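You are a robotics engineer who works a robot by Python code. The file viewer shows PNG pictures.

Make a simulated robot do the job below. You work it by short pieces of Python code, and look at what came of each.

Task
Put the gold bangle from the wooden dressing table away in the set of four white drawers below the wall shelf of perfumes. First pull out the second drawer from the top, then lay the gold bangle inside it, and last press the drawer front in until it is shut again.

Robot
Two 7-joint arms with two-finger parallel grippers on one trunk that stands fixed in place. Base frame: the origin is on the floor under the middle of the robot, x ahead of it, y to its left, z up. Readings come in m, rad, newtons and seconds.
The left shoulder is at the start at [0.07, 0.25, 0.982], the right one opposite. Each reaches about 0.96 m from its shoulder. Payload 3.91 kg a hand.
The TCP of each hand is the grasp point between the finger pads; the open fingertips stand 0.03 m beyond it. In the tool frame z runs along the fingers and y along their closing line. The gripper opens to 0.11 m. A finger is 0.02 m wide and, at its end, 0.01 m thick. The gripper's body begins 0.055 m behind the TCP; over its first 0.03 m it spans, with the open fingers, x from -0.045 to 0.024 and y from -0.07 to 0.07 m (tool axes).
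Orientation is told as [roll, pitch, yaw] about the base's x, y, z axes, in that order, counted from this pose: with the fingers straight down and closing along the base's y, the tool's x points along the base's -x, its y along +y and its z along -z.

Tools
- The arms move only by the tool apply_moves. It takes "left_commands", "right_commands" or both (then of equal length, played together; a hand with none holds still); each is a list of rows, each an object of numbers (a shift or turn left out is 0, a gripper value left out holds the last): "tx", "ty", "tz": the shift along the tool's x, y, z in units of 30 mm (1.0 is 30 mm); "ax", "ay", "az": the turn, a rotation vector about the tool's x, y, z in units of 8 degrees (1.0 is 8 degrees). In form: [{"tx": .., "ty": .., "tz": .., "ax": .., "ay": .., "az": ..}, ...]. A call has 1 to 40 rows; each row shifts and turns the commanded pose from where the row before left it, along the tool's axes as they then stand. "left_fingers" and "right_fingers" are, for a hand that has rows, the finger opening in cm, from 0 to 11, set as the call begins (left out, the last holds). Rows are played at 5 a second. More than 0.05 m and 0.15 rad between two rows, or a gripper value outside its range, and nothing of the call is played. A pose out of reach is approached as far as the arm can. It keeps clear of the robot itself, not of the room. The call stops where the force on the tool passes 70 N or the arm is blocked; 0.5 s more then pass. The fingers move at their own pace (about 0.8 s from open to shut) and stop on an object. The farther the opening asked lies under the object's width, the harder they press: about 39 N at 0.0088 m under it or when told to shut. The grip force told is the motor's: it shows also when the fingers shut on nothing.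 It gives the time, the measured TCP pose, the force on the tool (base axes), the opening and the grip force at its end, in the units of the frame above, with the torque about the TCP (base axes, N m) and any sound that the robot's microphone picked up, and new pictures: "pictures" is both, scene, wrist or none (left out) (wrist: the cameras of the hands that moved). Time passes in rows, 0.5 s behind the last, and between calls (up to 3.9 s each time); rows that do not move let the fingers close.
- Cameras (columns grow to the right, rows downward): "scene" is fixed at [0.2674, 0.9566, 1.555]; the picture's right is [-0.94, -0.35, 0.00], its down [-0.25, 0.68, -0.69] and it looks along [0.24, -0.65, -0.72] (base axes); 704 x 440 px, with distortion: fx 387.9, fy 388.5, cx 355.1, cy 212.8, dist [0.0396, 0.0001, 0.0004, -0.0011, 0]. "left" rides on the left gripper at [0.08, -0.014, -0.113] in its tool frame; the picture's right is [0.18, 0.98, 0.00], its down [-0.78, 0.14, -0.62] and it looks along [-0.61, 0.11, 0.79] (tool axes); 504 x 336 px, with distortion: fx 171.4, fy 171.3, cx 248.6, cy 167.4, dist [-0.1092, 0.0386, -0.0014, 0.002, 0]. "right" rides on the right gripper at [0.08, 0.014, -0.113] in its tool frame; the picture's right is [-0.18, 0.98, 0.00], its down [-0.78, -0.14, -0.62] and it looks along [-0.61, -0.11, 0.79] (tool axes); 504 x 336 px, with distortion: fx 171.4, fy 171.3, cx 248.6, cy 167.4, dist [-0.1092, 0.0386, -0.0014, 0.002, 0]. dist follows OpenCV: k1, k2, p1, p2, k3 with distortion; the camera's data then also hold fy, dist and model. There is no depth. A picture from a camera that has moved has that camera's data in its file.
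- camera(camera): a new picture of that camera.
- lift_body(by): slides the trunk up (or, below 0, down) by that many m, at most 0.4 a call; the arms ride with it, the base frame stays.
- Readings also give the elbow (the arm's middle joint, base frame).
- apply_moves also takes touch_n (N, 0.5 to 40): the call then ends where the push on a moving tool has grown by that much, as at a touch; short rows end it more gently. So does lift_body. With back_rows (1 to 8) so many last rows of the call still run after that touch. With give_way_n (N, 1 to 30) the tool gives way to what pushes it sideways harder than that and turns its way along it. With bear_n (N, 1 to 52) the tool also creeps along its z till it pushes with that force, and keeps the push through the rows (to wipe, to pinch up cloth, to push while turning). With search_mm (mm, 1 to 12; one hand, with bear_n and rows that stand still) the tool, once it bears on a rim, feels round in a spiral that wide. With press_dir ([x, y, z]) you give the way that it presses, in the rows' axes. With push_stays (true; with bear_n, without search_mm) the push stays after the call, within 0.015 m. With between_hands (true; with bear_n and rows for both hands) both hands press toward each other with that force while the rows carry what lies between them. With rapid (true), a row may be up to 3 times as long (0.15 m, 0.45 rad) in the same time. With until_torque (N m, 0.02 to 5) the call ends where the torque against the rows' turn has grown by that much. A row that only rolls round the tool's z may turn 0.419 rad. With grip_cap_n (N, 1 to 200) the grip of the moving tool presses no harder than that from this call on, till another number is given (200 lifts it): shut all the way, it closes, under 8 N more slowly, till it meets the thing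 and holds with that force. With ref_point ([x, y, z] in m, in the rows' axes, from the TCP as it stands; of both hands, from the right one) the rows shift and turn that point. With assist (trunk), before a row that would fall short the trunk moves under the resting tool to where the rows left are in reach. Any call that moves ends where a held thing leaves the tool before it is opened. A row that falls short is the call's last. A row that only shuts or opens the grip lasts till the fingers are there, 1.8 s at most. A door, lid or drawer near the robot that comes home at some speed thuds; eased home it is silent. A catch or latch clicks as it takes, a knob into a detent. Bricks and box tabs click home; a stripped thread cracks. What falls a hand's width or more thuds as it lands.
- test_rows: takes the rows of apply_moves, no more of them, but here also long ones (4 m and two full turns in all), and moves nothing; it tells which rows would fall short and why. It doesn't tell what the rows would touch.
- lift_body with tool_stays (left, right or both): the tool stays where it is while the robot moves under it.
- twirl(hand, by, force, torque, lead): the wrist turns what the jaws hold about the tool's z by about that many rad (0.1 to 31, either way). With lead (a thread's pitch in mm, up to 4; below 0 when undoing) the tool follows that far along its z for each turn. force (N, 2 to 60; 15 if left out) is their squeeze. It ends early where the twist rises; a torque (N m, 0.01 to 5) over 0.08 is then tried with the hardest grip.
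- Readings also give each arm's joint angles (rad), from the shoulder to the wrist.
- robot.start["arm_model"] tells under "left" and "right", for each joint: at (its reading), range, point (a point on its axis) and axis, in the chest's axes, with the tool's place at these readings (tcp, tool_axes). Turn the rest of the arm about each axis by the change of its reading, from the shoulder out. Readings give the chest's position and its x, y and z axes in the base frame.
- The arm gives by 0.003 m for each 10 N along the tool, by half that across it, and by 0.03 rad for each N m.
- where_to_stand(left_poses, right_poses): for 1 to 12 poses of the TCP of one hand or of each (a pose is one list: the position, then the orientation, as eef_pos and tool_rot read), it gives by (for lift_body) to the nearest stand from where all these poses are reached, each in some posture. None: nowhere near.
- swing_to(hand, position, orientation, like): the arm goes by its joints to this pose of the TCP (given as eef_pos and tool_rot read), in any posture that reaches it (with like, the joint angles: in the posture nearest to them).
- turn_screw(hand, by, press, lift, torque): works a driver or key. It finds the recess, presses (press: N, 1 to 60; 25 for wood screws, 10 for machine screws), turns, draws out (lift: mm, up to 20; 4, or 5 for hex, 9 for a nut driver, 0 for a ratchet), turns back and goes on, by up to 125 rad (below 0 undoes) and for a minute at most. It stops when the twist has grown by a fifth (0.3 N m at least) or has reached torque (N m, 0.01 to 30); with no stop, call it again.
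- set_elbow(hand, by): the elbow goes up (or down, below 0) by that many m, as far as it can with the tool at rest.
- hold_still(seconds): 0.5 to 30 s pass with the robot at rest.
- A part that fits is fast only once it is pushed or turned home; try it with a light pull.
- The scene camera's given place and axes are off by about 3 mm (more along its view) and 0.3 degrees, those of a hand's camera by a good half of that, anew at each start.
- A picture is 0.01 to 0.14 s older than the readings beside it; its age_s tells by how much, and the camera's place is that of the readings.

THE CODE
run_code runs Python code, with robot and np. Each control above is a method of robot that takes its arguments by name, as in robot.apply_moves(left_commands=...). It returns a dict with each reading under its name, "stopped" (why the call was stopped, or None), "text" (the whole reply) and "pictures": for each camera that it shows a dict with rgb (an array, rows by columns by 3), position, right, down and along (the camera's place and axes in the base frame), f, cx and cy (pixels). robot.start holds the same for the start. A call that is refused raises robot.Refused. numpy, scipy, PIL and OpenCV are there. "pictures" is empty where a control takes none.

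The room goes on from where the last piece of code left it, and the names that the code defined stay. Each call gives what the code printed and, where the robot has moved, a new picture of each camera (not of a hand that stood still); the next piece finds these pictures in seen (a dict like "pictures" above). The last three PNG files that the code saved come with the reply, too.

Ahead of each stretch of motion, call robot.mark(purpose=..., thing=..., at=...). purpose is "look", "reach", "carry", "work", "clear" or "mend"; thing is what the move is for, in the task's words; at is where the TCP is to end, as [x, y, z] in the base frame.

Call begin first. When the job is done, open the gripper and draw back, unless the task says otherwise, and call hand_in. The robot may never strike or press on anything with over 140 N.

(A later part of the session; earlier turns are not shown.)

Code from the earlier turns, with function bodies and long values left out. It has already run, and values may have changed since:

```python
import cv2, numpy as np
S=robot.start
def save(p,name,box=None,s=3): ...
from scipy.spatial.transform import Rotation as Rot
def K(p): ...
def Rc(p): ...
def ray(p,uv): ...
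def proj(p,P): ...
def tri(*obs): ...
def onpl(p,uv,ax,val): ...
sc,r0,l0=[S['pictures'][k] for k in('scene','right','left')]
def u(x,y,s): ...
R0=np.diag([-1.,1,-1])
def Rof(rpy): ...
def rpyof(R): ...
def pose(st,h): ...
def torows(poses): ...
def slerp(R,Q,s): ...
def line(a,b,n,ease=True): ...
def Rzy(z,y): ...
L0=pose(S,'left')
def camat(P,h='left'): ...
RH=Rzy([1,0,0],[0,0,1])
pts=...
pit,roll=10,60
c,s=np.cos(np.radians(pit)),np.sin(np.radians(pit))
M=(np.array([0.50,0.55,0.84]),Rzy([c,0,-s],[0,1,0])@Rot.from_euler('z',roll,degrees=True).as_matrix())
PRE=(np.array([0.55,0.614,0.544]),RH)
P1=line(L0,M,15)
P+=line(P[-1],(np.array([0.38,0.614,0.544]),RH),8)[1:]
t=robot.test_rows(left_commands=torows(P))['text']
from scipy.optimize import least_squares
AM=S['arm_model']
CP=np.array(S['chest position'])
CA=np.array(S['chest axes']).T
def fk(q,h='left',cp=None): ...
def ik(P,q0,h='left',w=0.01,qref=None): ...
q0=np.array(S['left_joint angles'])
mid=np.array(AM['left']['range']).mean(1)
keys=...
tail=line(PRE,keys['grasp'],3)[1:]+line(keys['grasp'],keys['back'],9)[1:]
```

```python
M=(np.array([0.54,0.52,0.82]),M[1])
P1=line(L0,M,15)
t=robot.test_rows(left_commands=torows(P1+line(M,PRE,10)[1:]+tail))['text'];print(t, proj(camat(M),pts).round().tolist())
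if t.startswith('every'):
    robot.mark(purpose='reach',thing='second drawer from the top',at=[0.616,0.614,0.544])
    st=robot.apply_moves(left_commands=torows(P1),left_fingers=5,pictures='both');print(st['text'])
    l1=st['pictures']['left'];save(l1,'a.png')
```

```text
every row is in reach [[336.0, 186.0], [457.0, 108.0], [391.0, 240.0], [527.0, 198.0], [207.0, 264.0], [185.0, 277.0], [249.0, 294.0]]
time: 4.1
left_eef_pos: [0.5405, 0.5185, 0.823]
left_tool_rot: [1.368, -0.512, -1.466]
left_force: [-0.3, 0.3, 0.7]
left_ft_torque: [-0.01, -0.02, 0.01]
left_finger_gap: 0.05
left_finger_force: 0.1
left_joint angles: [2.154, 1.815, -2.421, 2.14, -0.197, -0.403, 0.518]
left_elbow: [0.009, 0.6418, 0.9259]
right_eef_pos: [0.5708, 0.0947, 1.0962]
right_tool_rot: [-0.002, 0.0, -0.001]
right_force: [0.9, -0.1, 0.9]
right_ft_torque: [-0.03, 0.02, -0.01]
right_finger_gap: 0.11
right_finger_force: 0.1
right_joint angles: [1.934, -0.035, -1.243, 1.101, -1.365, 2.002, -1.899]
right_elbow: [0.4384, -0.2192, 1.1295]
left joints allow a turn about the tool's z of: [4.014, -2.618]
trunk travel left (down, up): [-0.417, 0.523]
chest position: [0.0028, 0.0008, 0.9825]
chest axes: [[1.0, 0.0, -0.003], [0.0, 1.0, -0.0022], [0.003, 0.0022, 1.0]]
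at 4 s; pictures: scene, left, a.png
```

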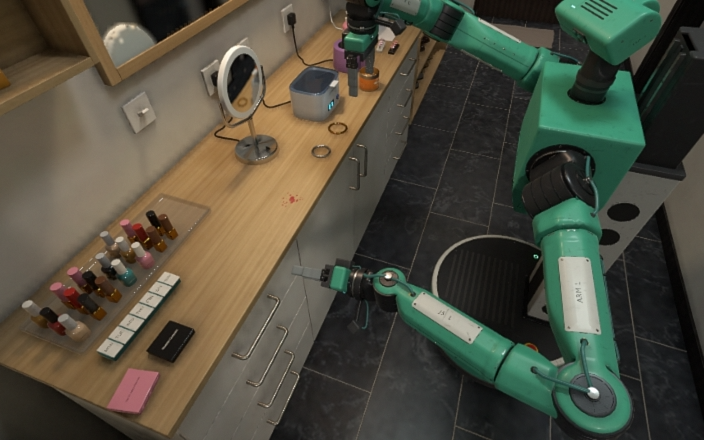

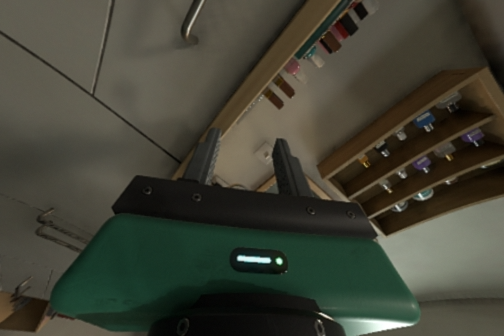

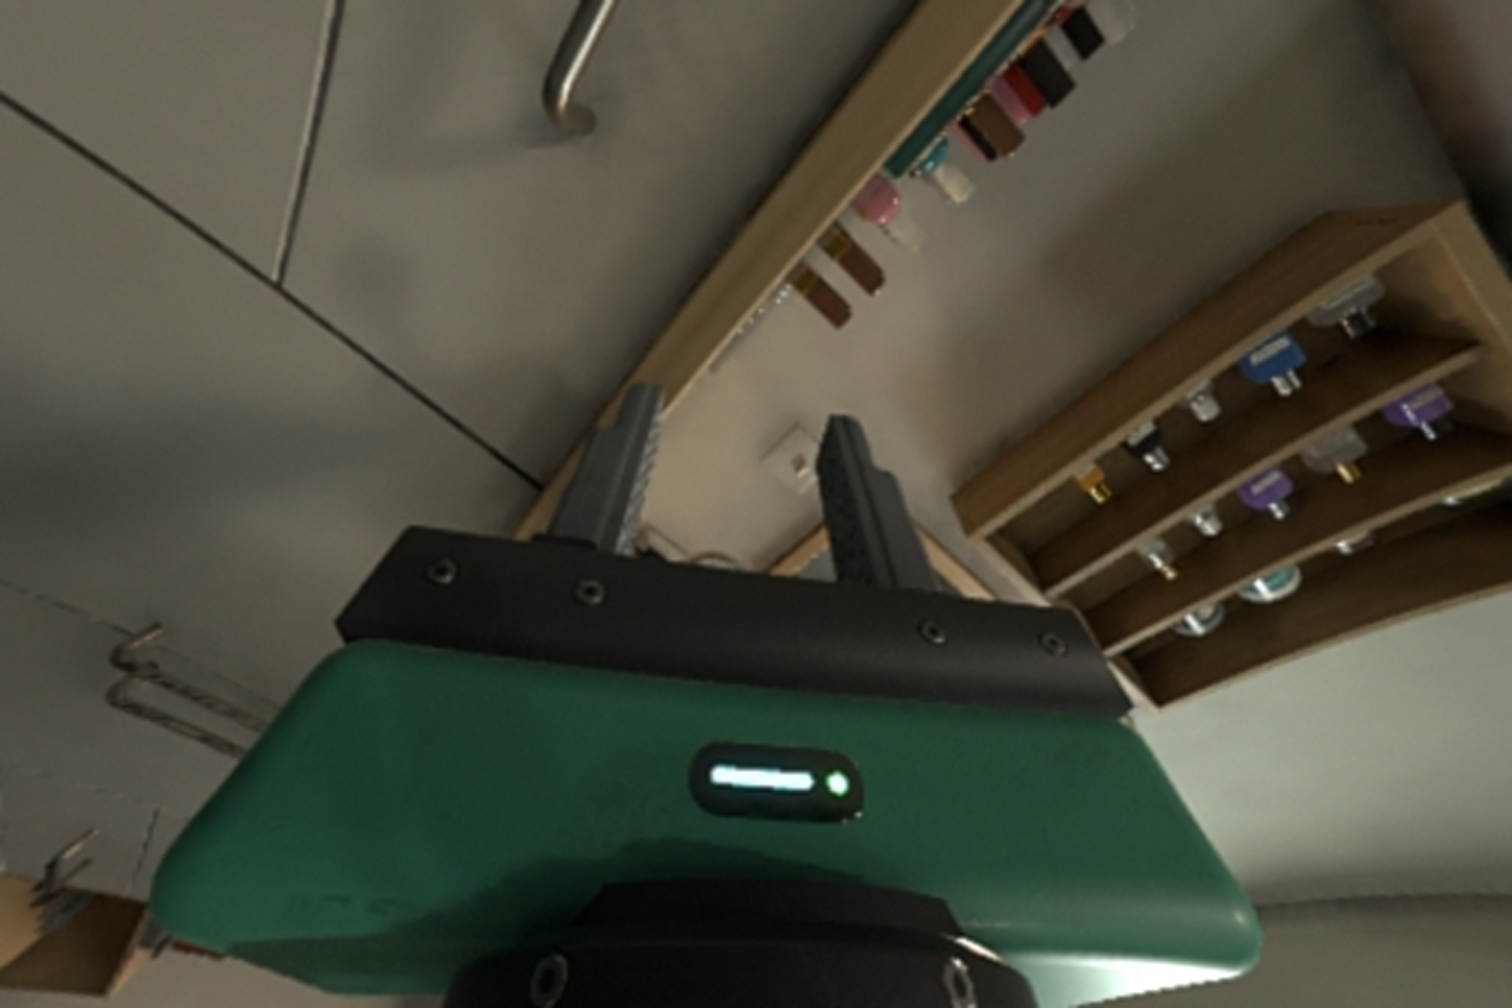

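```python
Lc=pose(st,'left');Rr=pose(st,'right')
RP=(np.array([0.50,-0.28,1.08]),Rr[1])
lp=line(Lc,PRE,10)+[keys['grasp'],keys['open'],keys['back'],(np.array([0.40,0.55,0.75]),slerp(RH,R0,.5)),(np.array([0.55,0.3,0.92]),Rof([0,-0.2,0])),(np.array([0.69,-0.058,0.92]),R0),keys['bangle'],(np.array([0.68,-0.03,0.92]),R0),(np.array([0.53,0.55,0.85]),R0),keys['place'],(np.array([0.52,0.6,0.7]),R0),(np.array([0.36,0.6,0.68]),slerp(RH,R0,.5)),keys['back'],keys['grasp']]
rp=line(Rr,RP,10);rp+=[RP]*(len(lp)-len(rp))
try: print(robot.test_rows(left_commands=torows(lp),right_commands=torows(rp))['text'])
except Exception as e: print(e)
qc=np.array(st['left_joint angles'])
qt,e=ik(PRE,np.array([0.1,0.85,-0.3,1.3,0.5,0.4,-0.8]));print(qt,e)
for s in np.linspace(0,1,9):
    p,R,pp=fk(qc+(qt-qc)*s);print(p,R[:,2],pp[3])
print('h1 R foot',tri((sc,u(673,739,2.5)),(r0,u(1223,247,3)),(l0,u(799,489,3)),(l1,u(584,120,3))))
print('seam',tri((sc,u(752,668,2.5)),(l0,u(668,428,3)),(l1,u(279,288,3))))
```

```text
every row is in reach
[-0.195  0.795 -0.031  1.287  0.395  0.452 -1.148] 8.522913046785994e-05
[0.538 0.515 0.827] [ 0.985  0.004 -0.174] [0.008 0.64  0.924]
[0.573 0.523 0.839] [ 0.974 -0.067 -0.216] [0.045 0.648 0.964]
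[0.616 0.501 0.842] [ 0.954 -0.177 -0.241] [0.094 0.648 0.977]
[0.657 0.464 0.83 ] [ 0.924 -0.3   -0.238] [0.142 0.642 0.961]
[0.686 0.43  0.804] [ 0.894 -0.404 -0.195] [0.176 0.63  0.919]
[0.701 0.419 0.765] [ 0.885 -0.449 -0.119] [0.186 0.612 0.86 ]
[0.694 0.446 0.708] [ 0.914 -0.404 -0.035] [0.165 0.59  0.795]
[0.651 0.513 0.632] [ 0.968 -0.251  0.014] [0.113 0.564 0.739]
[0.55  0.614 0.544] [ 1. -0. -0.] [0.035 0.534 0.703]
h1 R foot (array([0.656, 0.536, 0.7  ]), [0.0038, 0.0006, 0.0011, 0.0042])
seam (array([0.662, 0.366, 0.598]), [0.0032, 0.0012, 0.0023])
at 4 s; pictures: scene
```

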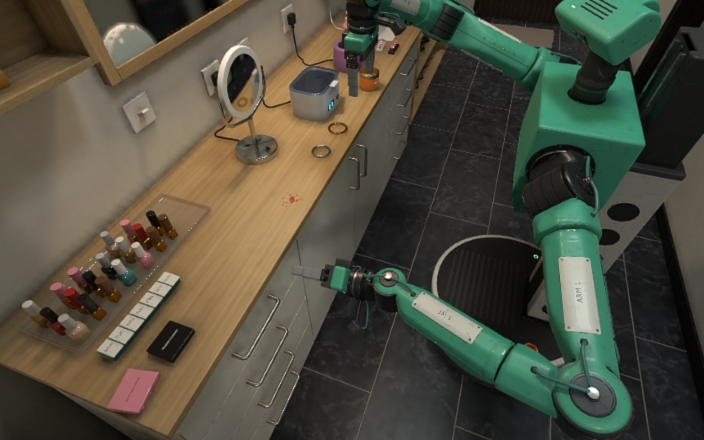

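```python
PRE=(np.array([0.56,0.614,0.54]),RH)
robot.mark(purpose='reach',thing='second drawer from the top',at=[0.616,0.614,0.54])
st=robot.apply_moves(left_commands=torows(line(Lc,PRE,12)),right_commands=torows(line(Rr,RP,12)),pictures='both');print(st['text'])
l2=st['pictures']['left'];r2=st['pictures']['right'];s2=st['pictures']['scene'];save(l2,'a.png');save(r2,'b.png');save(s2,'c.png',(200,270,420,440),6)
```

```text
time: 7.6
left_eef_pos: [0.561, 0.6142, 0.5414]
left_tool_rot: [1.572, -0.005, -1.574]
left_force: [-0.8, -0.4, -0.1]
left_ft_torque: [0.04, 0.01, 0.01]
left_finger_gap: 0.05
left_finger_force: 0.0
left_joint angles: [0.988, 1.159, -2.154, 1.262, -1.337, -1.141, 1.534]
left_elbow: [0.2091, 0.6103, 0.8736]
right_eef_pos: [0.4988, -0.2807, 1.08]
right_tool_rot: [-0.002, 0.0, -0.001]
right_force: [0.6, 0.3, -0.3]
right_ft_torque: [-0.03, -0.02, -0.02]
right_finger_gap: 0.11
right_finger_force: 0.0
right_joint angles: [2.243, 0.902, -1.67, 1.782, -1.063, 1.895, -2.199]
right_elbow: [0.2784, -0.5517, 1.1443]
left joints allow a turn about the tool's z of: [4.538, -1.396]
right joints allow a turn about the tool's z of: [5.411, -0.873]
trunk travel left (down, up): [-0.417, 0.523]
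chest position: [0.0033, 0.0, 0.9826]
chest axes: [[1.0, -0.0001, -0.003], [0.0001, 1.0, -0.0008], [0.003, 0.0008, 1.0]]
at 8 s; pictures: scene, right, left, a.png, b.png, c.png
```

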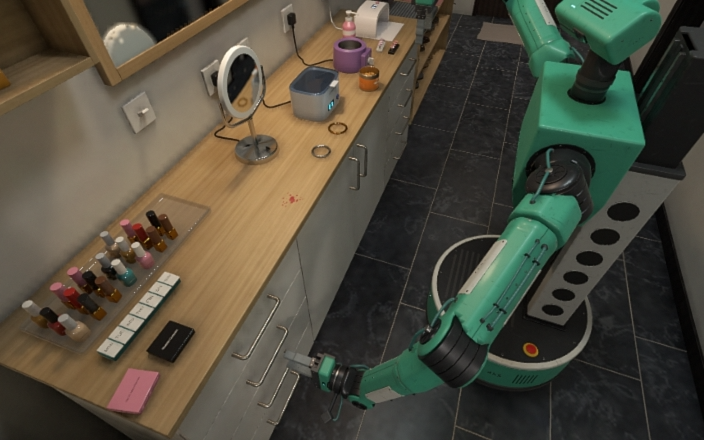

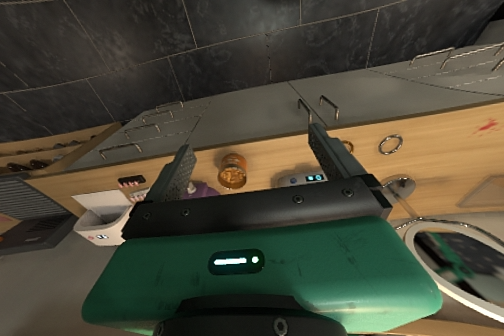

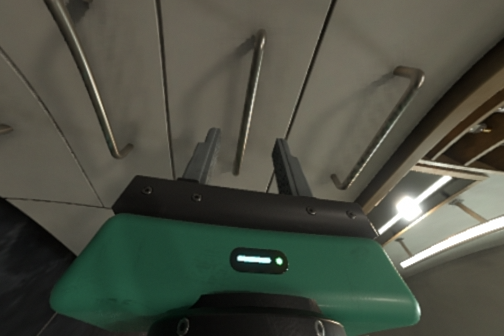

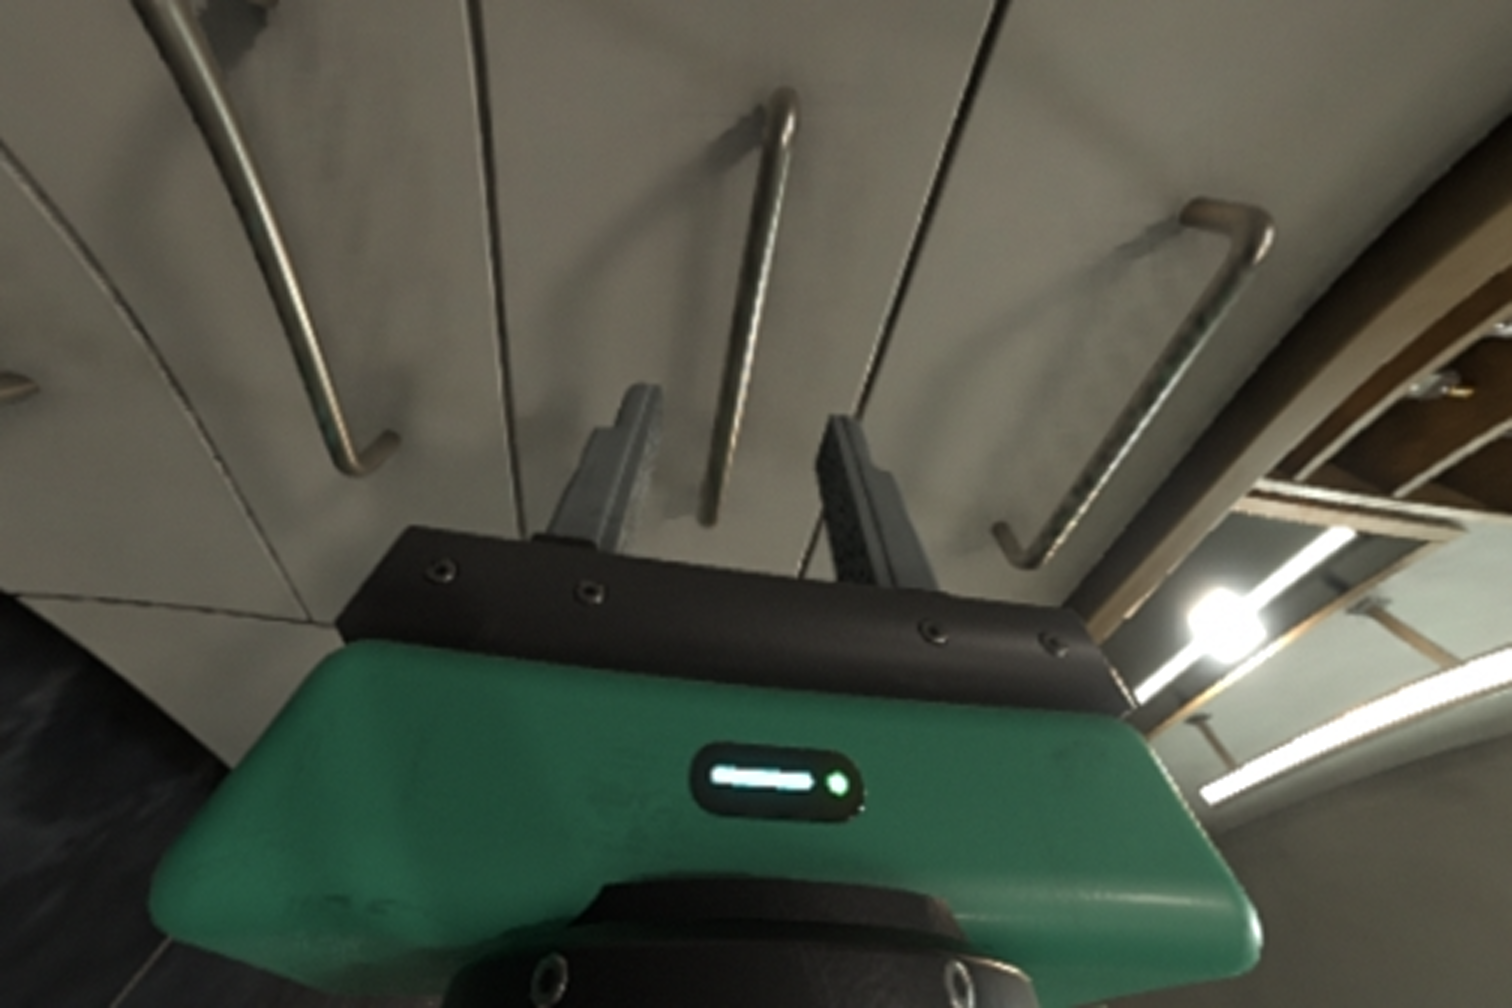

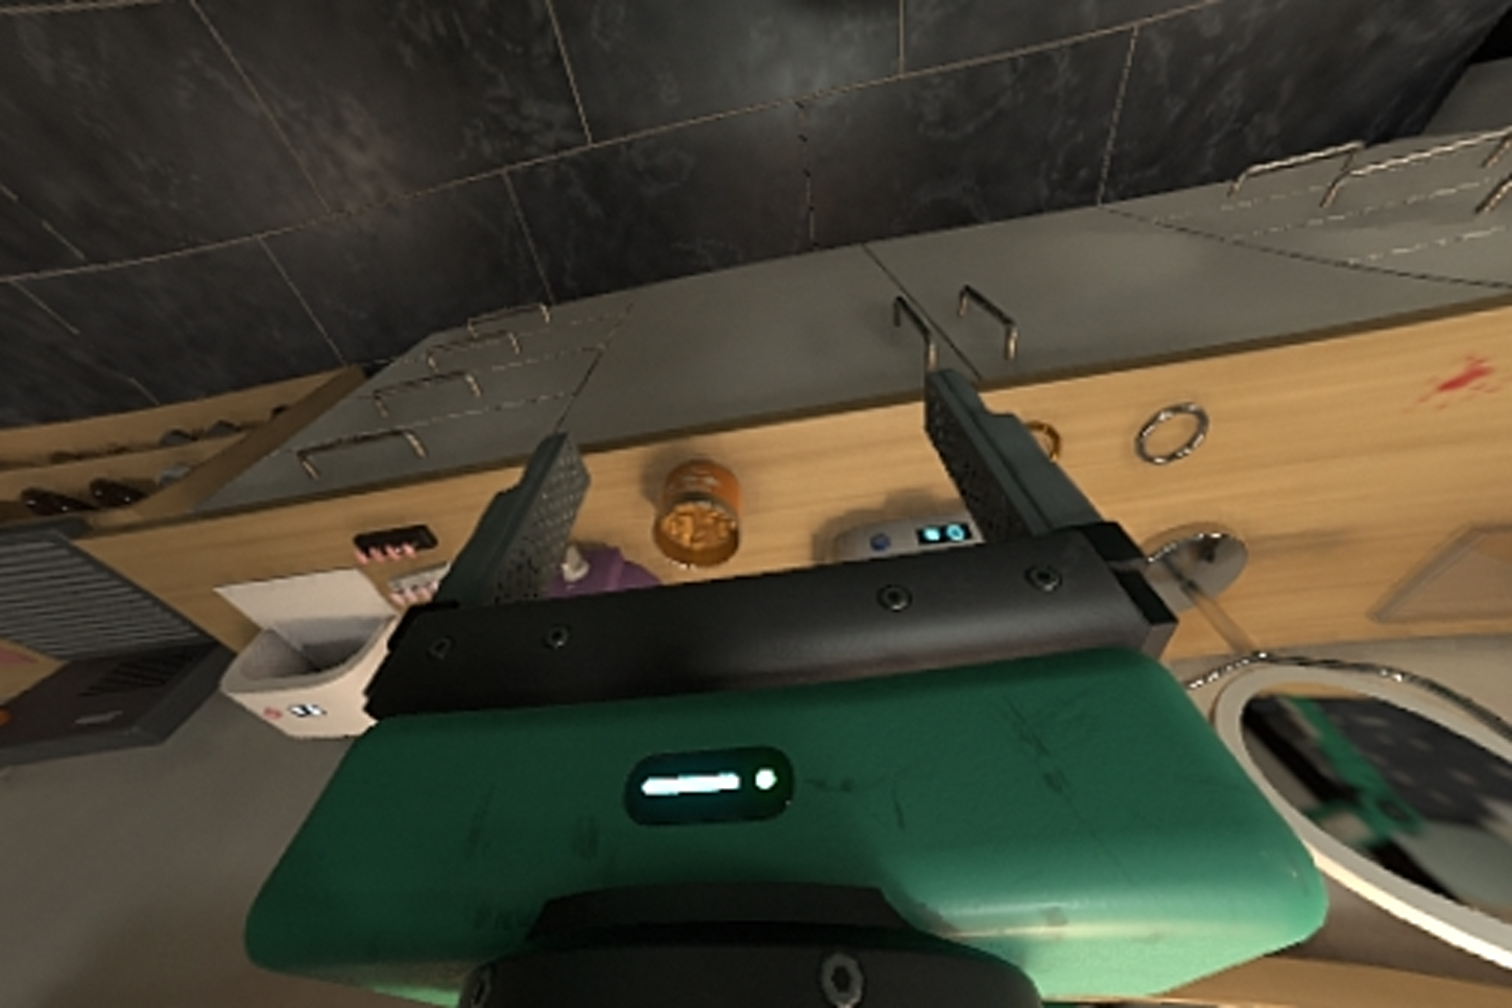

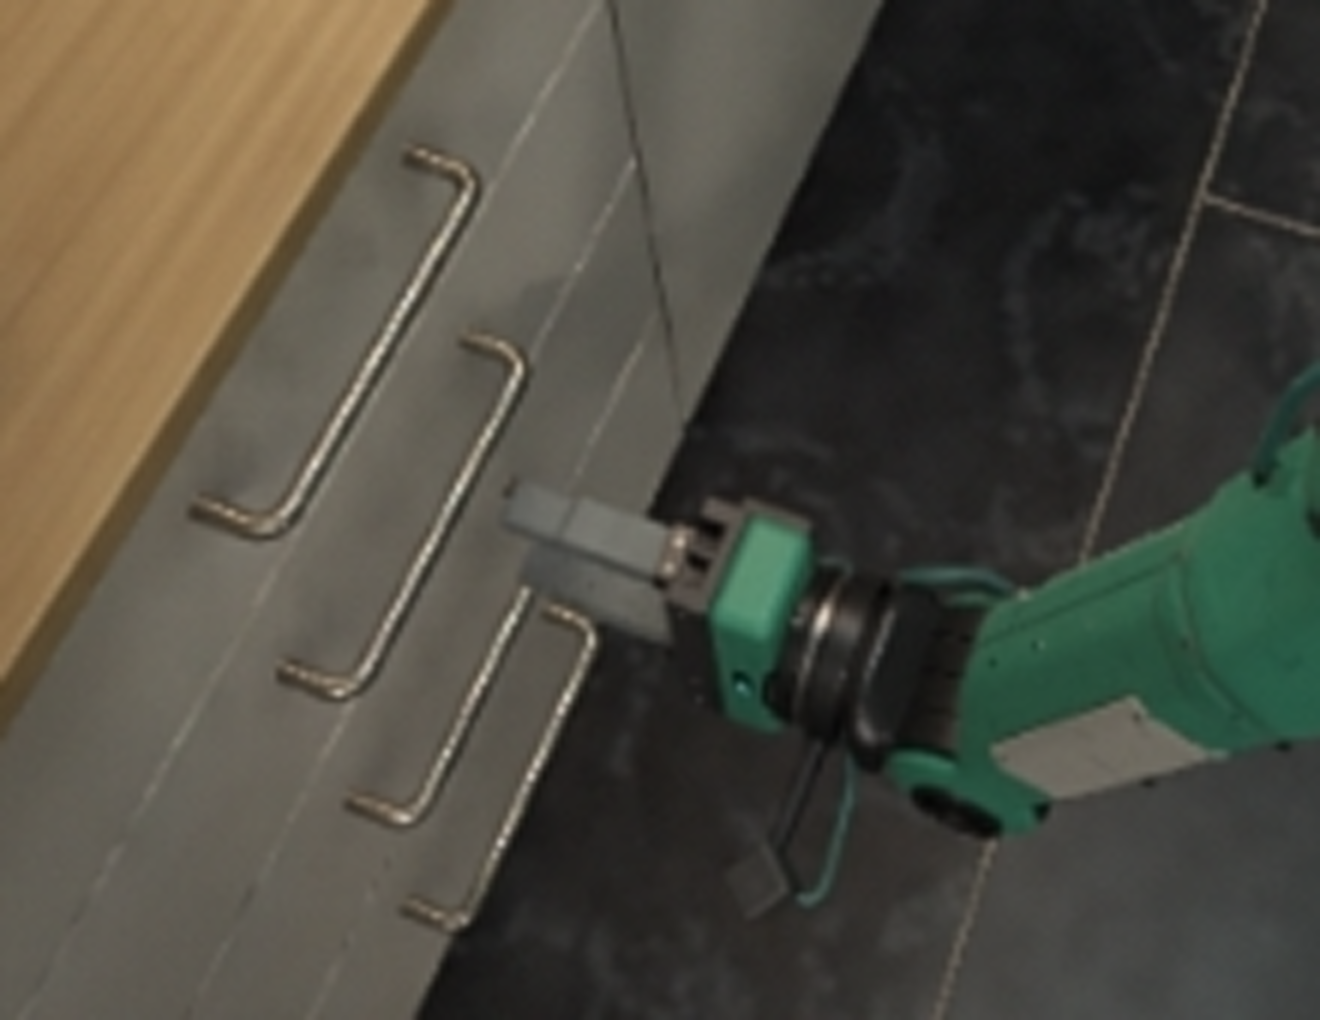

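```python
def uc(x,y,box,s): a=u(x,y,s);return (a[0]+box[0],a[1]+box[1])
b=(200,270)
print('h1R',tri((l2,u(1000,529,3)),(l1,u(584,120,3)),(l0,u(799,489,3))))
print('h1L',tri((l2,u(1190,212,3)),(s2,uc(195,507,b,6)),(r0,u(1436,199,3))))
print('h3R',tri((l2,u(392,439,3)),(l0,u(785,378,3)),(r0,u(1058,199,3))))
print('bar2',[onpl(l2,u(*a,3),0,0.622) for a in[(778,150),(748,310),(712,500)]])
print('bar1',[onpl(l2,u(*a,3),0,0.622) for a in[(1240,272),(1140,410),(1050,538)]])
print('bar3',[onpl(l2,u(*a,3),0,0.622) for a in[(190,70),(280,275),(340,450)]])
print('seams',[onpl(l2,u(*a,3),0,0.655) for a in[(930,205),(492,210),(150,345),(313,622)]])
print('bar2 sc',[onpl(s2,uc(*a,b,6),2,0.537) for a in[(515,390),(443,530),(368,670)]])
print('upper fingertip in scene',onpl(s2,uc(511,500,b,6),2,0.5414+0.035))
```

```text
h1R (array([0.659, 0.538, 0.698]), [0.0011, 0.0014, 0.0017])
h1L (array([0.658, 0.697, 0.698]), [0.0034, 0.0041, 0.0028])
h3R (array([0.657, 0.539, 0.377]), [0.0008, 0.003, 0.0029])
bar2 [array([0.622, 0.688, 0.537]), array([0.622, 0.641, 0.537]), array([0.622, 0.558, 0.537])]
bar1 [array([0.622, 0.687, 0.696]), array([0.622, 0.634, 0.696]), array([0.622, 0.565, 0.696])]
bar3 [array([0.622, 0.677, 0.377]), array([0.622, 0.627, 0.378]), array([0.622, 0.556, 0.377])]
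seams [array([0.655, 0.681, 0.596]), array([0.655, 0.652, 0.439]), array([0.655, 0.572, 0.281]), array([0.655, 0.376, 0.282])]
bar2 sc [array([0.626, 0.546, 0.537]), array([0.625, 0.616, 0.537]), array([0.625, 0.68 , 0.537])]
upper fingertip in scene [0.59  0.607 0.576]
at 8 s; pictures: none, as the robot has not moved
```

```python
G=(np.array([0.615,0.616,0.537]),RH)
robot.mark(purpose='reach',thing='second drawer from the top',at=G[0].tolist())
st=robot.apply_moves(left_commands=torows(line(pose(st,'left'),G,4)),left_fingers=4)
print(st['left_eef_pos'],st['left_force'],st['stopped'])
if np.linalg.norm(st['left_force'])<6:
    st=robot.apply_moves(left_commands=[{'tx':0}]*2,left_fingers=0,pictures='both');print(st['text'])
```

```text
[0.6159, 0.6158, 0.5371] [-0.6, 0.7, 0.8] None
time: 9.5
left_eef_pos: [0.6155, 0.6159, 0.5374]
left_tool_rot: [1.573, 0.004, -1.578]
left_force: [0.5, -0.1, 0.0]
left_mean force: [0.0, 0.06, -0.26]
left_ft_torque: [-0.03, 0.09, 0.04]
left_finger_gap: 0.0096
left_finger_force: 39.1
left_joint angles: [0.993, 1.065, -2.115, 1.112, -1.333, -1.065, 1.588]
left_elbow: [0.2399, 0.591, 0.8576]
right_eef_pos: [0.4988, -0.2806, 1.0801]
right_tool_rot: [-0.002, 0.0, -0.001]
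right_force: [-0.2, 0.1, 0.8]
right_mean force: [-0.15, 0.03, 0.15]
right_ft_torque: [0.03, 0.03, 0.01]
right_finger_gap: 0.11
right_finger_force: 0.0
right_joint angles: [2.243, 0.902, -1.67, 1.782, -1.063, 1.895, -2.199]
right_elbow: [0.2746, -0.5512, 1.1455]
left joints allow a turn about the tool's z of: [4.538, -1.396]
trunk travel left (down, up): [-0.417, 0.523]
chest position: [0.0035, 0.0, 0.9826]
chest axes: [[1.0, 0.0, -0.0033], [0.0, 1.0, -0.0009], [0.0033, 0.0009, 1.0]]
at 10 s; pictures: scene, left
```

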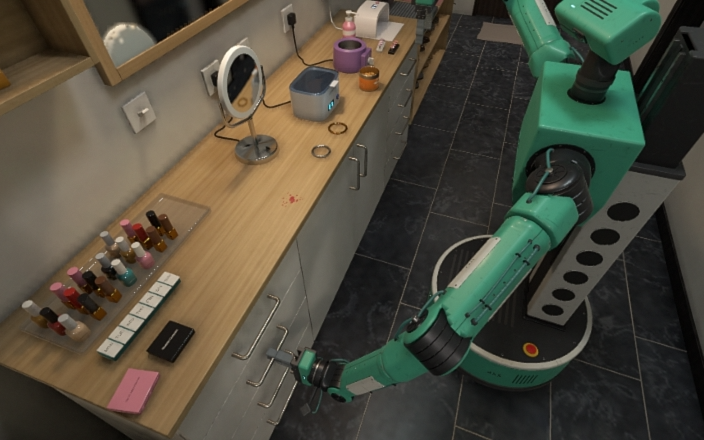

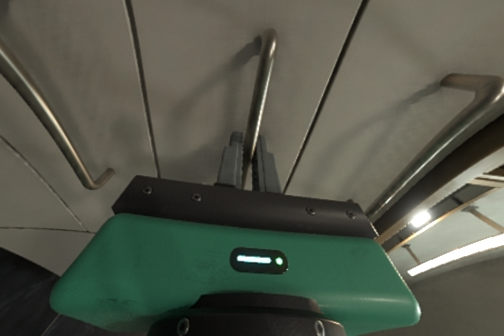

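```python
c0=pose(st,'left');O=(c0[0]+[-0.24,0,0],c0[1])
rows=torows(line(c0,O,16));t=robot.test_rows(left_commands=rows)['text'];print(t)
if t.startswith('every'):
    robot.mark(purpose='work',thing='second drawer from the top',at=O[0].tolist())
    st=robot.apply_moves(left_commands=rows,give_way_n=10,pictures='both');print(st['text'])
    s3=st['pictures']['scene'];l3=st['pictures']['left'];save(s3,'a.png',(180,240,480,440),5)
```

```text
every row is in reach
time: 13.1
left_eef_pos: [0.3758, 0.6159, 0.536]
left_tool_rot: [1.574, 0.002, -1.571]
left_force: [3.1, 2.2, 0.7]
left_ft_torque: [-0.09, 0.0, 0.12]
left_finger_gap: 0.0096
left_finger_force: 38.8
left_joint angles: [0.724, 1.37, -2.135, 1.517, -1.449, -1.421, 1.452]
left_elbow: [0.1258, 0.6368, 0.9033]
right_eef_pos: [0.4987, -0.2804, 1.0802]
right_tool_rot: [-0.002, 0.0, -0.001]
right_force: [0.0, -0.1, 0.3]
right_ft_torque: [-0.04, 0.05, 0.03]
right_finger_gap: 0.11
right_finger_force: 0.0
right_joint angles: [2.241, 0.902, -1.67, 1.78, -1.063, 1.895, -2.201]
right_elbow: [0.2783, -0.5514, 1.1415]
left joints allow a turn about the tool's z of: [4.363, -1.571]
trunk travel left (down, up): [-0.417, 0.523]
chest position: [0.0028, 0.0002, 0.9826]
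chest axes: [[1.0, 0.0, -0.0025], [0.0, 1.0, -0.001], [0.0025, 0.001, 1.0]]
at 13 s; pictures: scene, left, a.png
```

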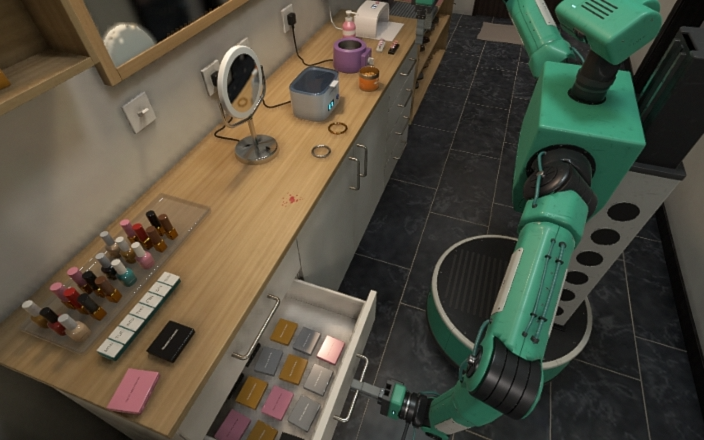

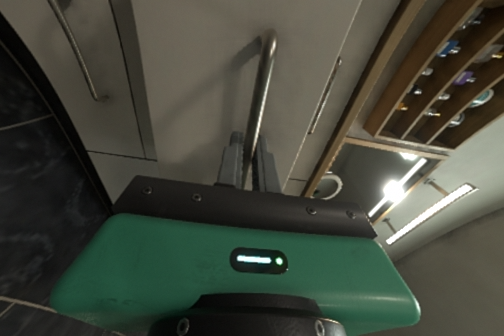

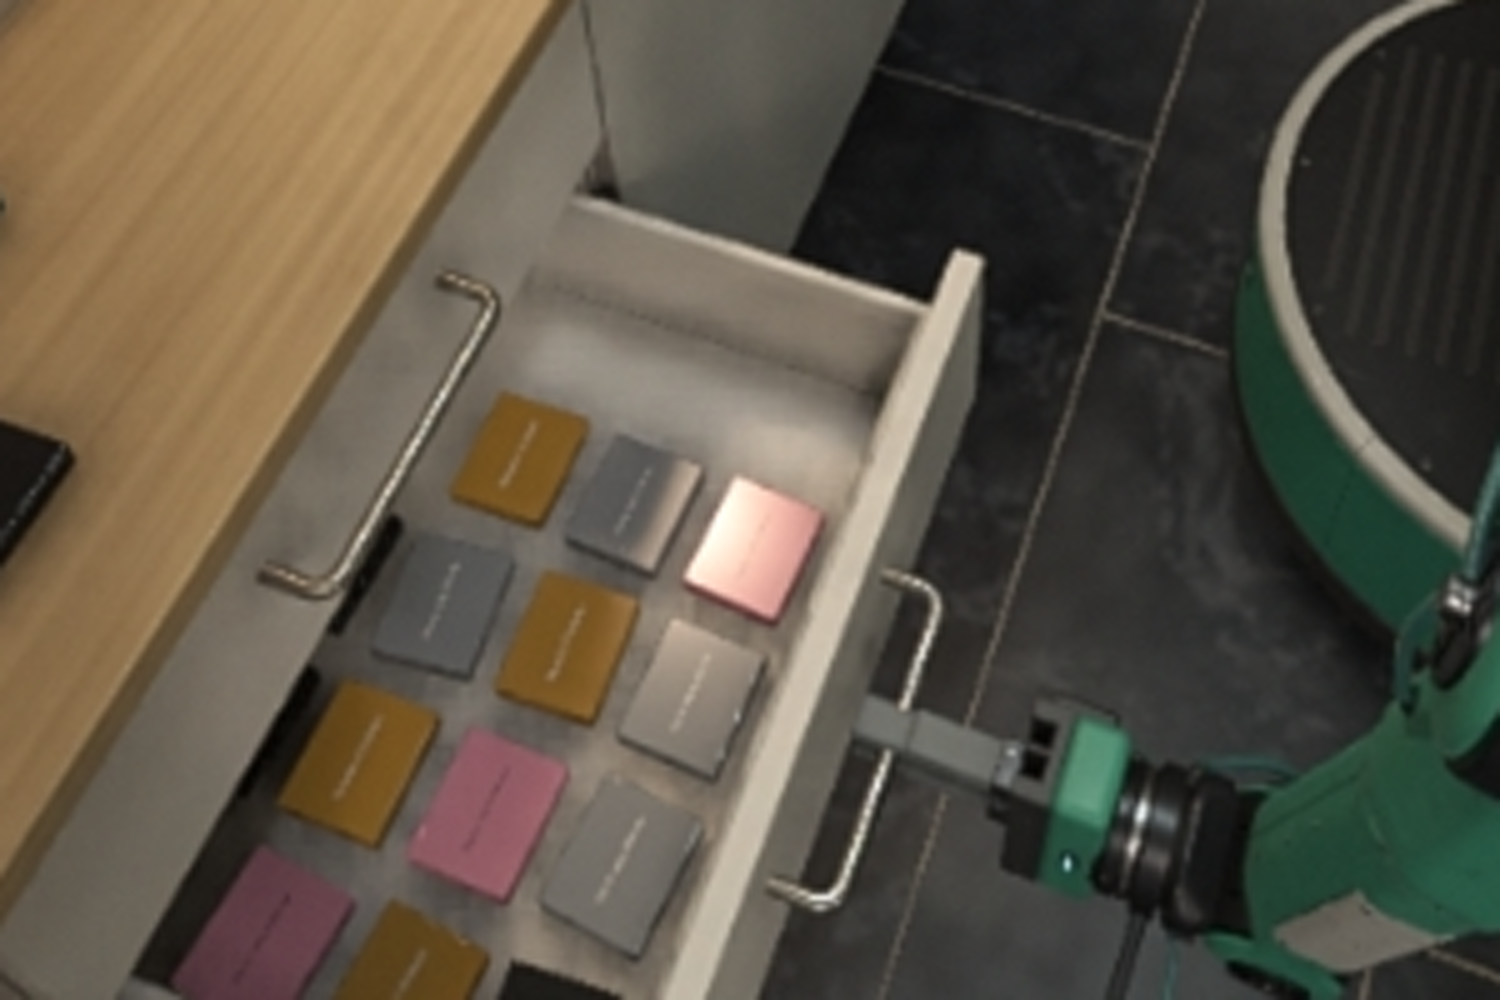

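```python
b=(180,240)
f=lambda x,y,ax,v:onpl(s3,uc(x,y,b,5),ax,v)
print('front top corners',f(957,250,2,0.595),f(983,259,2,0.595),f(668,990,2,.595),f(702,990,2,.595))
print('side top at front',f(930,307,0,0.436),'floor corner?',f(885,397,0,0.436))
for z in(0.55,0.565): print('side top',z,f(580,197,2,z),f(930,305,2,z),f(926,315,2,z))
for z in(0.455,0.47):
    print('floor line',z,f(545,283,2,z),f(875,392,2,z),'compact edges',[f(*a,2,z+.012) for a in[(507,394),(588,419),(618,433),(702,462),(737,477),(823,510)]])
print('box underside',[onpl(l3,a,0,0.657) for a in[(144,158),(133,100)]], 'front low corner',onpl(l3,(157,160),0,0.417))
# bangle outline
br=(180,120);o=[(292,229),(400,262),(465,330),(487,400),(455,480),(390,517),(325,530),(245,505),(180,430),(157,335),(205,260)]
i_=[(292,268),(390,312),(447,395),(400,475),(325,495),(240,460),(190,370),(215,295)]
def circ(P):
    A=np.c_[2*P[:,:2],np.ones(len(P))];s=np.linalg.lstsq(A,(P[:,:2]**2).sum(1),rcond=None)[0];return s[:2],2*np.sqrt(s[2]+s[:2]@s[:2])
print('silver',tri((r0,u(752,419,3)),(r2,u(1172,433,3))),'stain',tri((r0,u(1004,367,3)),(r2,u(1462,380,3))))
print('gold',tri((r0,u(608,441,3)),(l0,u(234,503,3))))
for pts_ in(o,i_): print(circ(np.array([onpl(r0,uc(*a,br,14),2,0.805) for a in pts_])))
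print('table front edge',[onpl(l1,u(*a,3),0,0.638) for a in[(850,200),(700,375),(800,145)]])
save(l3,'a.png')
r3=robot.camera(camera='right')['pictures']['right'];save(r3,'b.png',(330,0,504,130),8)
```

```text
front top corners [0.438 0.362 0.595] [0.422 0.363 0.595] [0.437 0.761 0.595] [0.423 0.756 0.595]
side top at front [0.436 0.417 0.619] floor corner? [0.436 0.489 0.644]
side top 0.55 [0.676 0.379 0.55 ] [0.449 0.376 0.55 ] [0.449 0.383 0.55 ]
side top 0.565 [0.67  0.387 0.565] [0.446 0.384 0.565] [0.446 0.391 0.565]
floor line 0.455 [0.707 0.392 0.455] [0.478 0.391 0.455] compact edges [array([0.688, 0.476, 0.467]), array([0.633, 0.474, 0.467]), array([0.612, 0.476, 0.467]), array([0.557, 0.475, 0.467]), array([0.534, 0.477, 0.467]), array([0.478, 0.478, 0.467])]
floor line 0.47 [0.701 0.399 0.47 ] [0.475 0.398 0.47 ] compact edges [array([0.682, 0.482, 0.482]), array([0.628, 0.48 , 0.482]), array([0.608, 0.482, 0.482]), array([0.553, 0.482, 0.482]), array([0.53 , 0.483, 0.482]), array([0.475, 0.485, 0.482])]
box underside [array([0.657, 0.373, 0.272]), array([0.657, 0.541, 0.277])] front low corner [0.417 0.57  0.44 ]
silver (array([0.705, 0.074, 0.808]), [0.0009, 0.0009]) stain (array([0.694, 0.291, 0.807]), [0.0002, 0.0002])
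gold (array([ 0.703, -0.059,  0.81 ]), [0.0015, 0.0015])
(array([ 0.708, -0.061]), np.float64(0.06689934197076727))
(array([ 0.708, -0.062]), np.float64(0.05103054926791272))
table front edge [array([0.638, 0.587, 0.8  ]), array([0.638, 0.495, 0.8  ]), array([0.638, 0.588, 0.773])]
at 13 s; pictures: a.png, b.png
```

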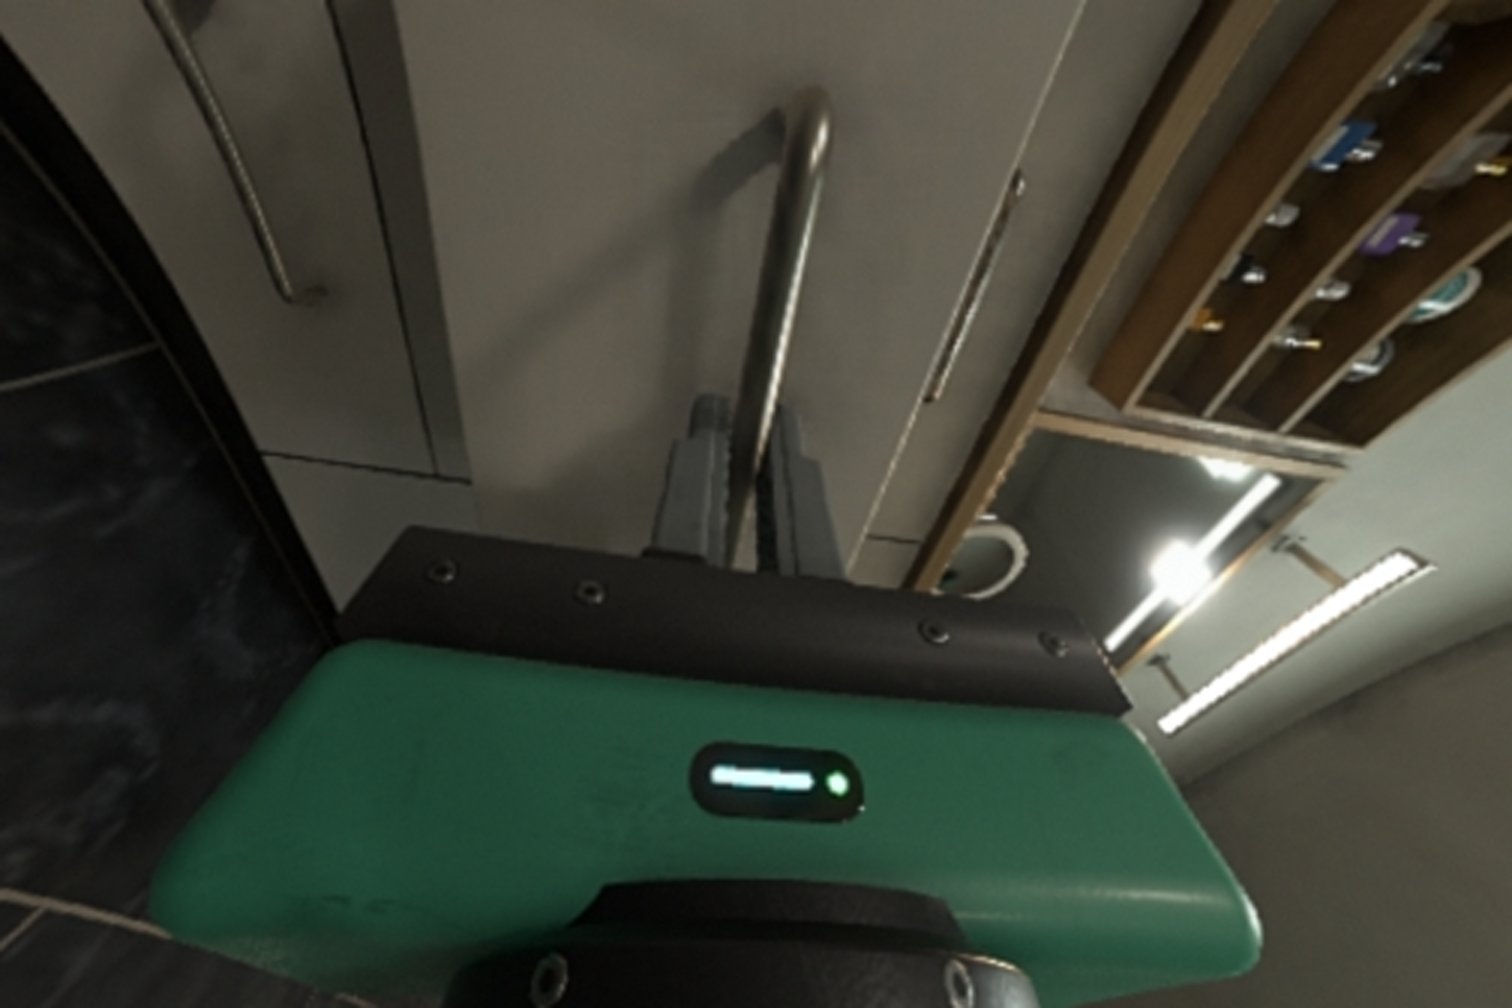

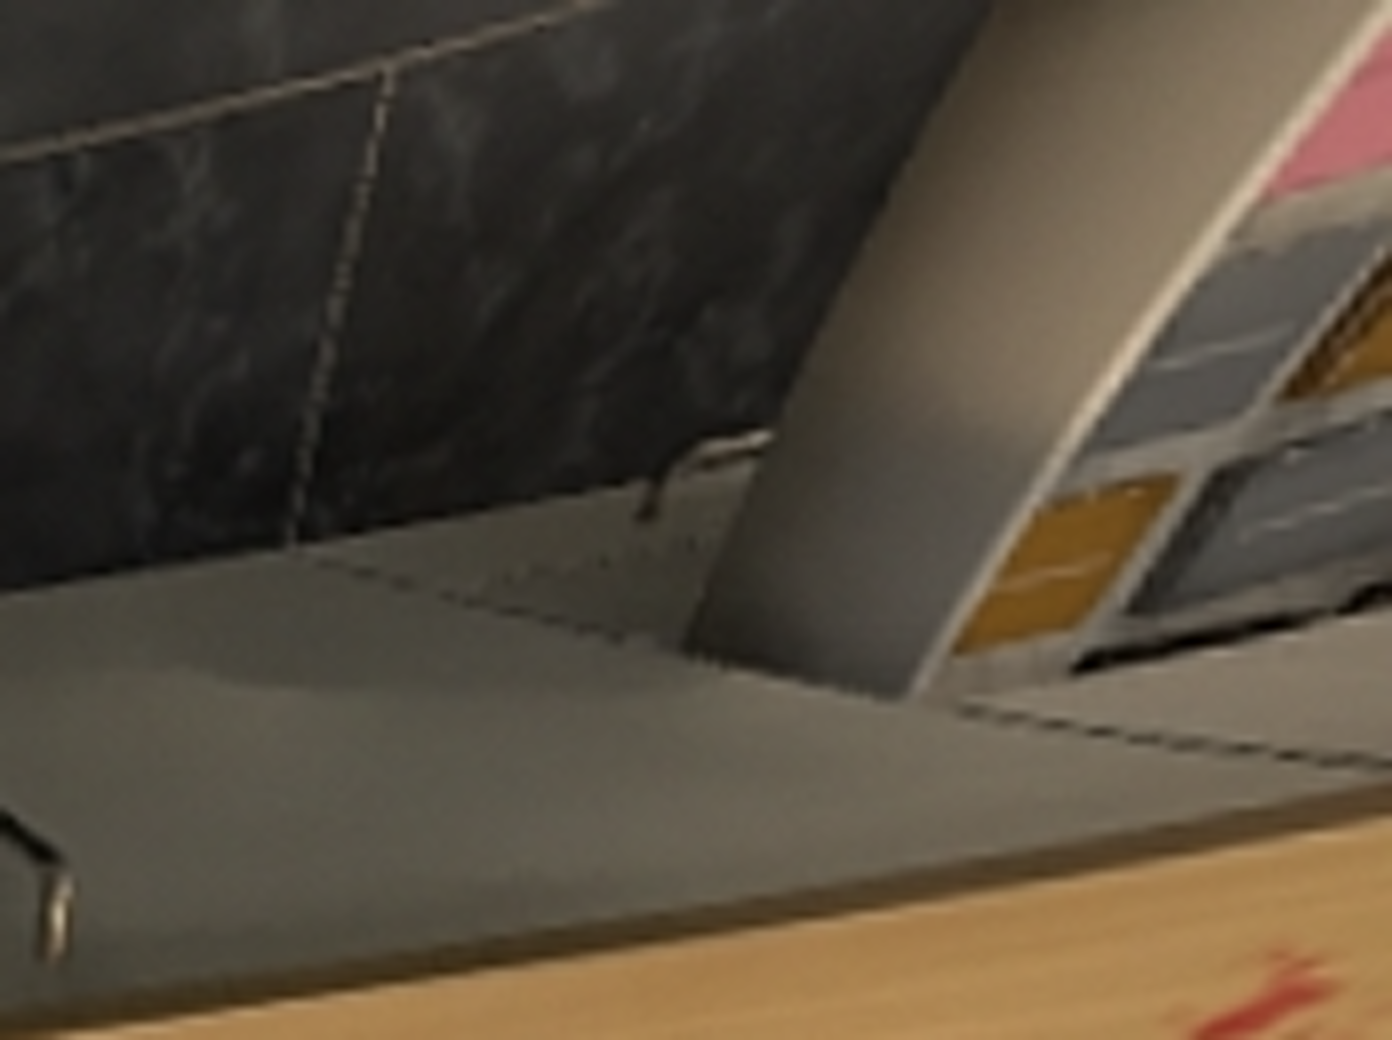

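```python
from scipy.interpolate import PchipInterpolator
from scipy.spatial.transform import RotationSpline
def curve(W,ds=0.04,da=0.125):
    d=[max(np.linalg.norm(b[0]-a[0])/ds,Rot.from_matrix(a[1].T@b[1]).magnitude()/da) for a,b in zip(W[:-1],W[1:])]
    T=np.r_[0,np.cumsum(d)];ps=PchipInterpolator(T,np.array([w[0] for w in W]))
    Rm=slerp(W[0][1],W[-1][1],.5);rs=PchipInterpolator(T,np.array([Rot.from_matrix(Rm.T@w[1]).as_rotvec() for w in W]))
    tt=np.linspace(0,T[-1],600);pp=ps(tt);rr=Rot.from_rotvec(rs(tt))
    c=np.maximum(np.linalg.norm(np.diff(pp,axis=0),axis=1)/ds,(rr[:-1].inv()*rr[1:]).magnitude()/da)
    s=np.cumsum(c);v=np.minimum(1,np.sqrt(0.08+np.minimum(s,s[-1]-s)/2));tm=np.r_[0,np.cumsum(c/v)]
    n=int(np.ceil(tm[-1]));tk=np.interp(np.linspace(0,tm[-1],n+1),tm,tt)
    return [(ps(t),Rm@Rot.from_rotvec(rs(t)).as_matrix()) for t in tk]
A=np.array
c0=pose(st,'left');RB=Rof([0,0,np.radians(-30)])
H=(A([0.700,-0.056,0.905]),RB)
Pa=line(c0,(c0[0]+[-0.045,0,0.0],c0[1]),2)
W=[c0,(c0[0]+[-0.042,0,0.008],c0[1]),(A([0.345,0.58,0.68]),slerp(c0[1],RB,.2)),(A([0.50,0.36,0.90]),slerp(c0[1],RB,.62)),(A([0.665,0.03,0.945]),slerp(c0[1],RB,.97)),H]
P=curve(W);print(len(P));rows=[{'tx':0.}]+torows(P)
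t=robot.test_rows(left_commands=rows+torows([H,(A([0.707,-0.06,0.83]),RB)]))['text'];print(t)
print(A([p[0]+0.03*p[1][:,2] for p in P]))
if t.startswith('every'):
    robot.mark(purpose='reach',thing='gold bangle',at=[0.707,-0.06,0.832])
    st=robot.apply_moves(left_commands=rows,left_fingers=9,pictures='both');print(st['text'])
    s4=st['pictures']['scene'];l4=st['pictures']['left'];save(l4,'a.png');save(s4,'b.png',(260,20,420,180),7)
```

```text
29
left hand would fall short: row 12 (row 12: joint 4 at its end (1 is at the shoulder); short by 0.03 m and 0.052 rad; another posture of the arm reaches the last pose; with assist the robot looks for a place from which the rows are in reach)
[[ 0.406  0.616  0.536]
 [ 0.389  0.616  0.537]
 [ 0.364  0.616  0.544]
 [ 0.365  0.611  0.577]
 [ 0.368  0.603  0.613]
 [ 0.371  0.593  0.648]
 [ 0.375  0.58   0.681]
 [ 0.384  0.562  0.712]
 [ 0.397  0.543  0.741]
 [ 0.411  0.522  0.768]
 [ 0.428  0.499  0.792]
 [ 0.446  0.475  0.815]
 [ 0.464  0.449  0.835]
 [ 0.483  0.421  0.853]
 [ 0.502  0.392  0.867]
 [ 0.52   0.359  0.877]
 [ 0.537  0.326  0.884]
 [ 0.554  0.292  0.891]
 [ 0.57   0.257  0.896]
 [ 0.586  0.221  0.901]
 [ 0.601  0.186  0.905]
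 [ 0.617  0.15   0.909]
 [ 0.632  0.114  0.912]
 [ 0.647  0.078  0.914]
 [ 0.662  0.041  0.915]
 [ 0.677  0.005  0.91 ]
 [ 0.688 -0.024  0.895]
 [ 0.695 -0.044  0.883]
 [ 0.7   -0.056  0.875]]
at 13 s; pictures: scene
```

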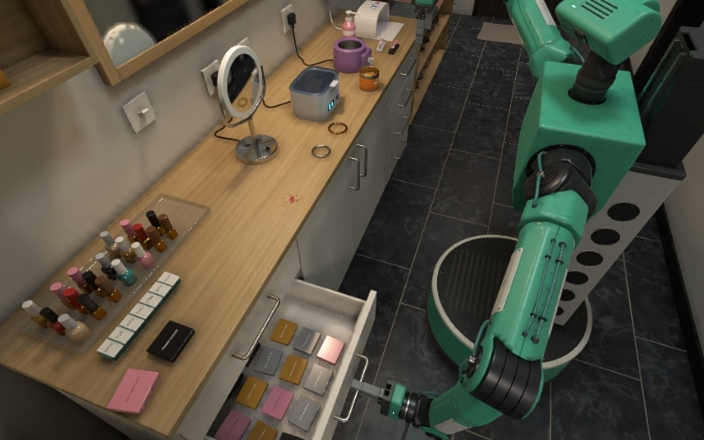

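```python
W=[c0,(c0[0]+[-0.042,0,0.006],c0[1]),(A([0.355,0.605,0.66]),slerp(c0[1],RB,.18)),(A([0.49,0.53,0.79]),slerp(c0[1],RB,.48)),(A([0.575,0.34,0.915]),slerp(c0[1],RB,.75)),(A([0.672,0.03,0.94]),slerp(c0[1],RB,.98)),H]
P=curve(W);print(len(P));rows=[{'tx':0.}]+torows(P)
t=robot.test_rows(left_commands=rows+torows([H,(A([0.707,-0.06,0.83]),RB)]))['text'];print(t)
if t.startswith('every'):
    robot.mark(purpose='reach',thing='gold bangle',at=[0.707,-0.06,0.832])
    st=robot.apply_moves(left_commands=[{'tx':0.}]+rows,left_fingers=9,pictures='both');print(st['text'])
    s4=st['pictures']['scene'];l4=st['pictures']['left'];save(l4,'a.png');save(s4,'b.png',(260,20,420,180),7)
```

```text
30
every row is in reach
time: 20.8
left_eef_pos: [0.6992, -0.0627, 0.9033]
left_tool_rot: [0.004, 0.001, -0.529]
left_force: [0.6, 0.1, 0.2]
left_ft_torque: [0.03, 0.0, 0.03]
left_finger_gap: 0.0899
left_finger_force: 0.0
left_joint angles: [1.691, -0.017, -1.442, 0.925, 1.585, -1.744, 0.422]
left_elbow: [0.4655, 0.223, 1.0326]
right_eef_pos: [0.4995, -0.2811, 1.0793]
right_tool_rot: [0.0, 0.0, -0.001]
right_force: [-0.1, 0.0, 0.3]
right_ft_torque: [-0.03, -0.01, 0.01]
right_finger_gap: 0.11
right_finger_force: 0.1
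right_joint angles: [2.241, 0.902, -1.665, 1.785, -1.063, 1.897, -2.194]
right_elbow: [0.2784, -0.5508, 1.1448]
left joints allow a turn about the tool's z of: [3.316, -2.618]
trunk travel left (down, up): [-0.417, 0.523]
chest position: [0.0041, -0.0012, 0.9815]
chest axes: [[1.0, -0.0001, -0.0042], [0.0001, 1.0, 0.0016], [0.0042, -0.0016, 1.0]]
at 21 s; pictures: scene, left, a.png, b.png
```

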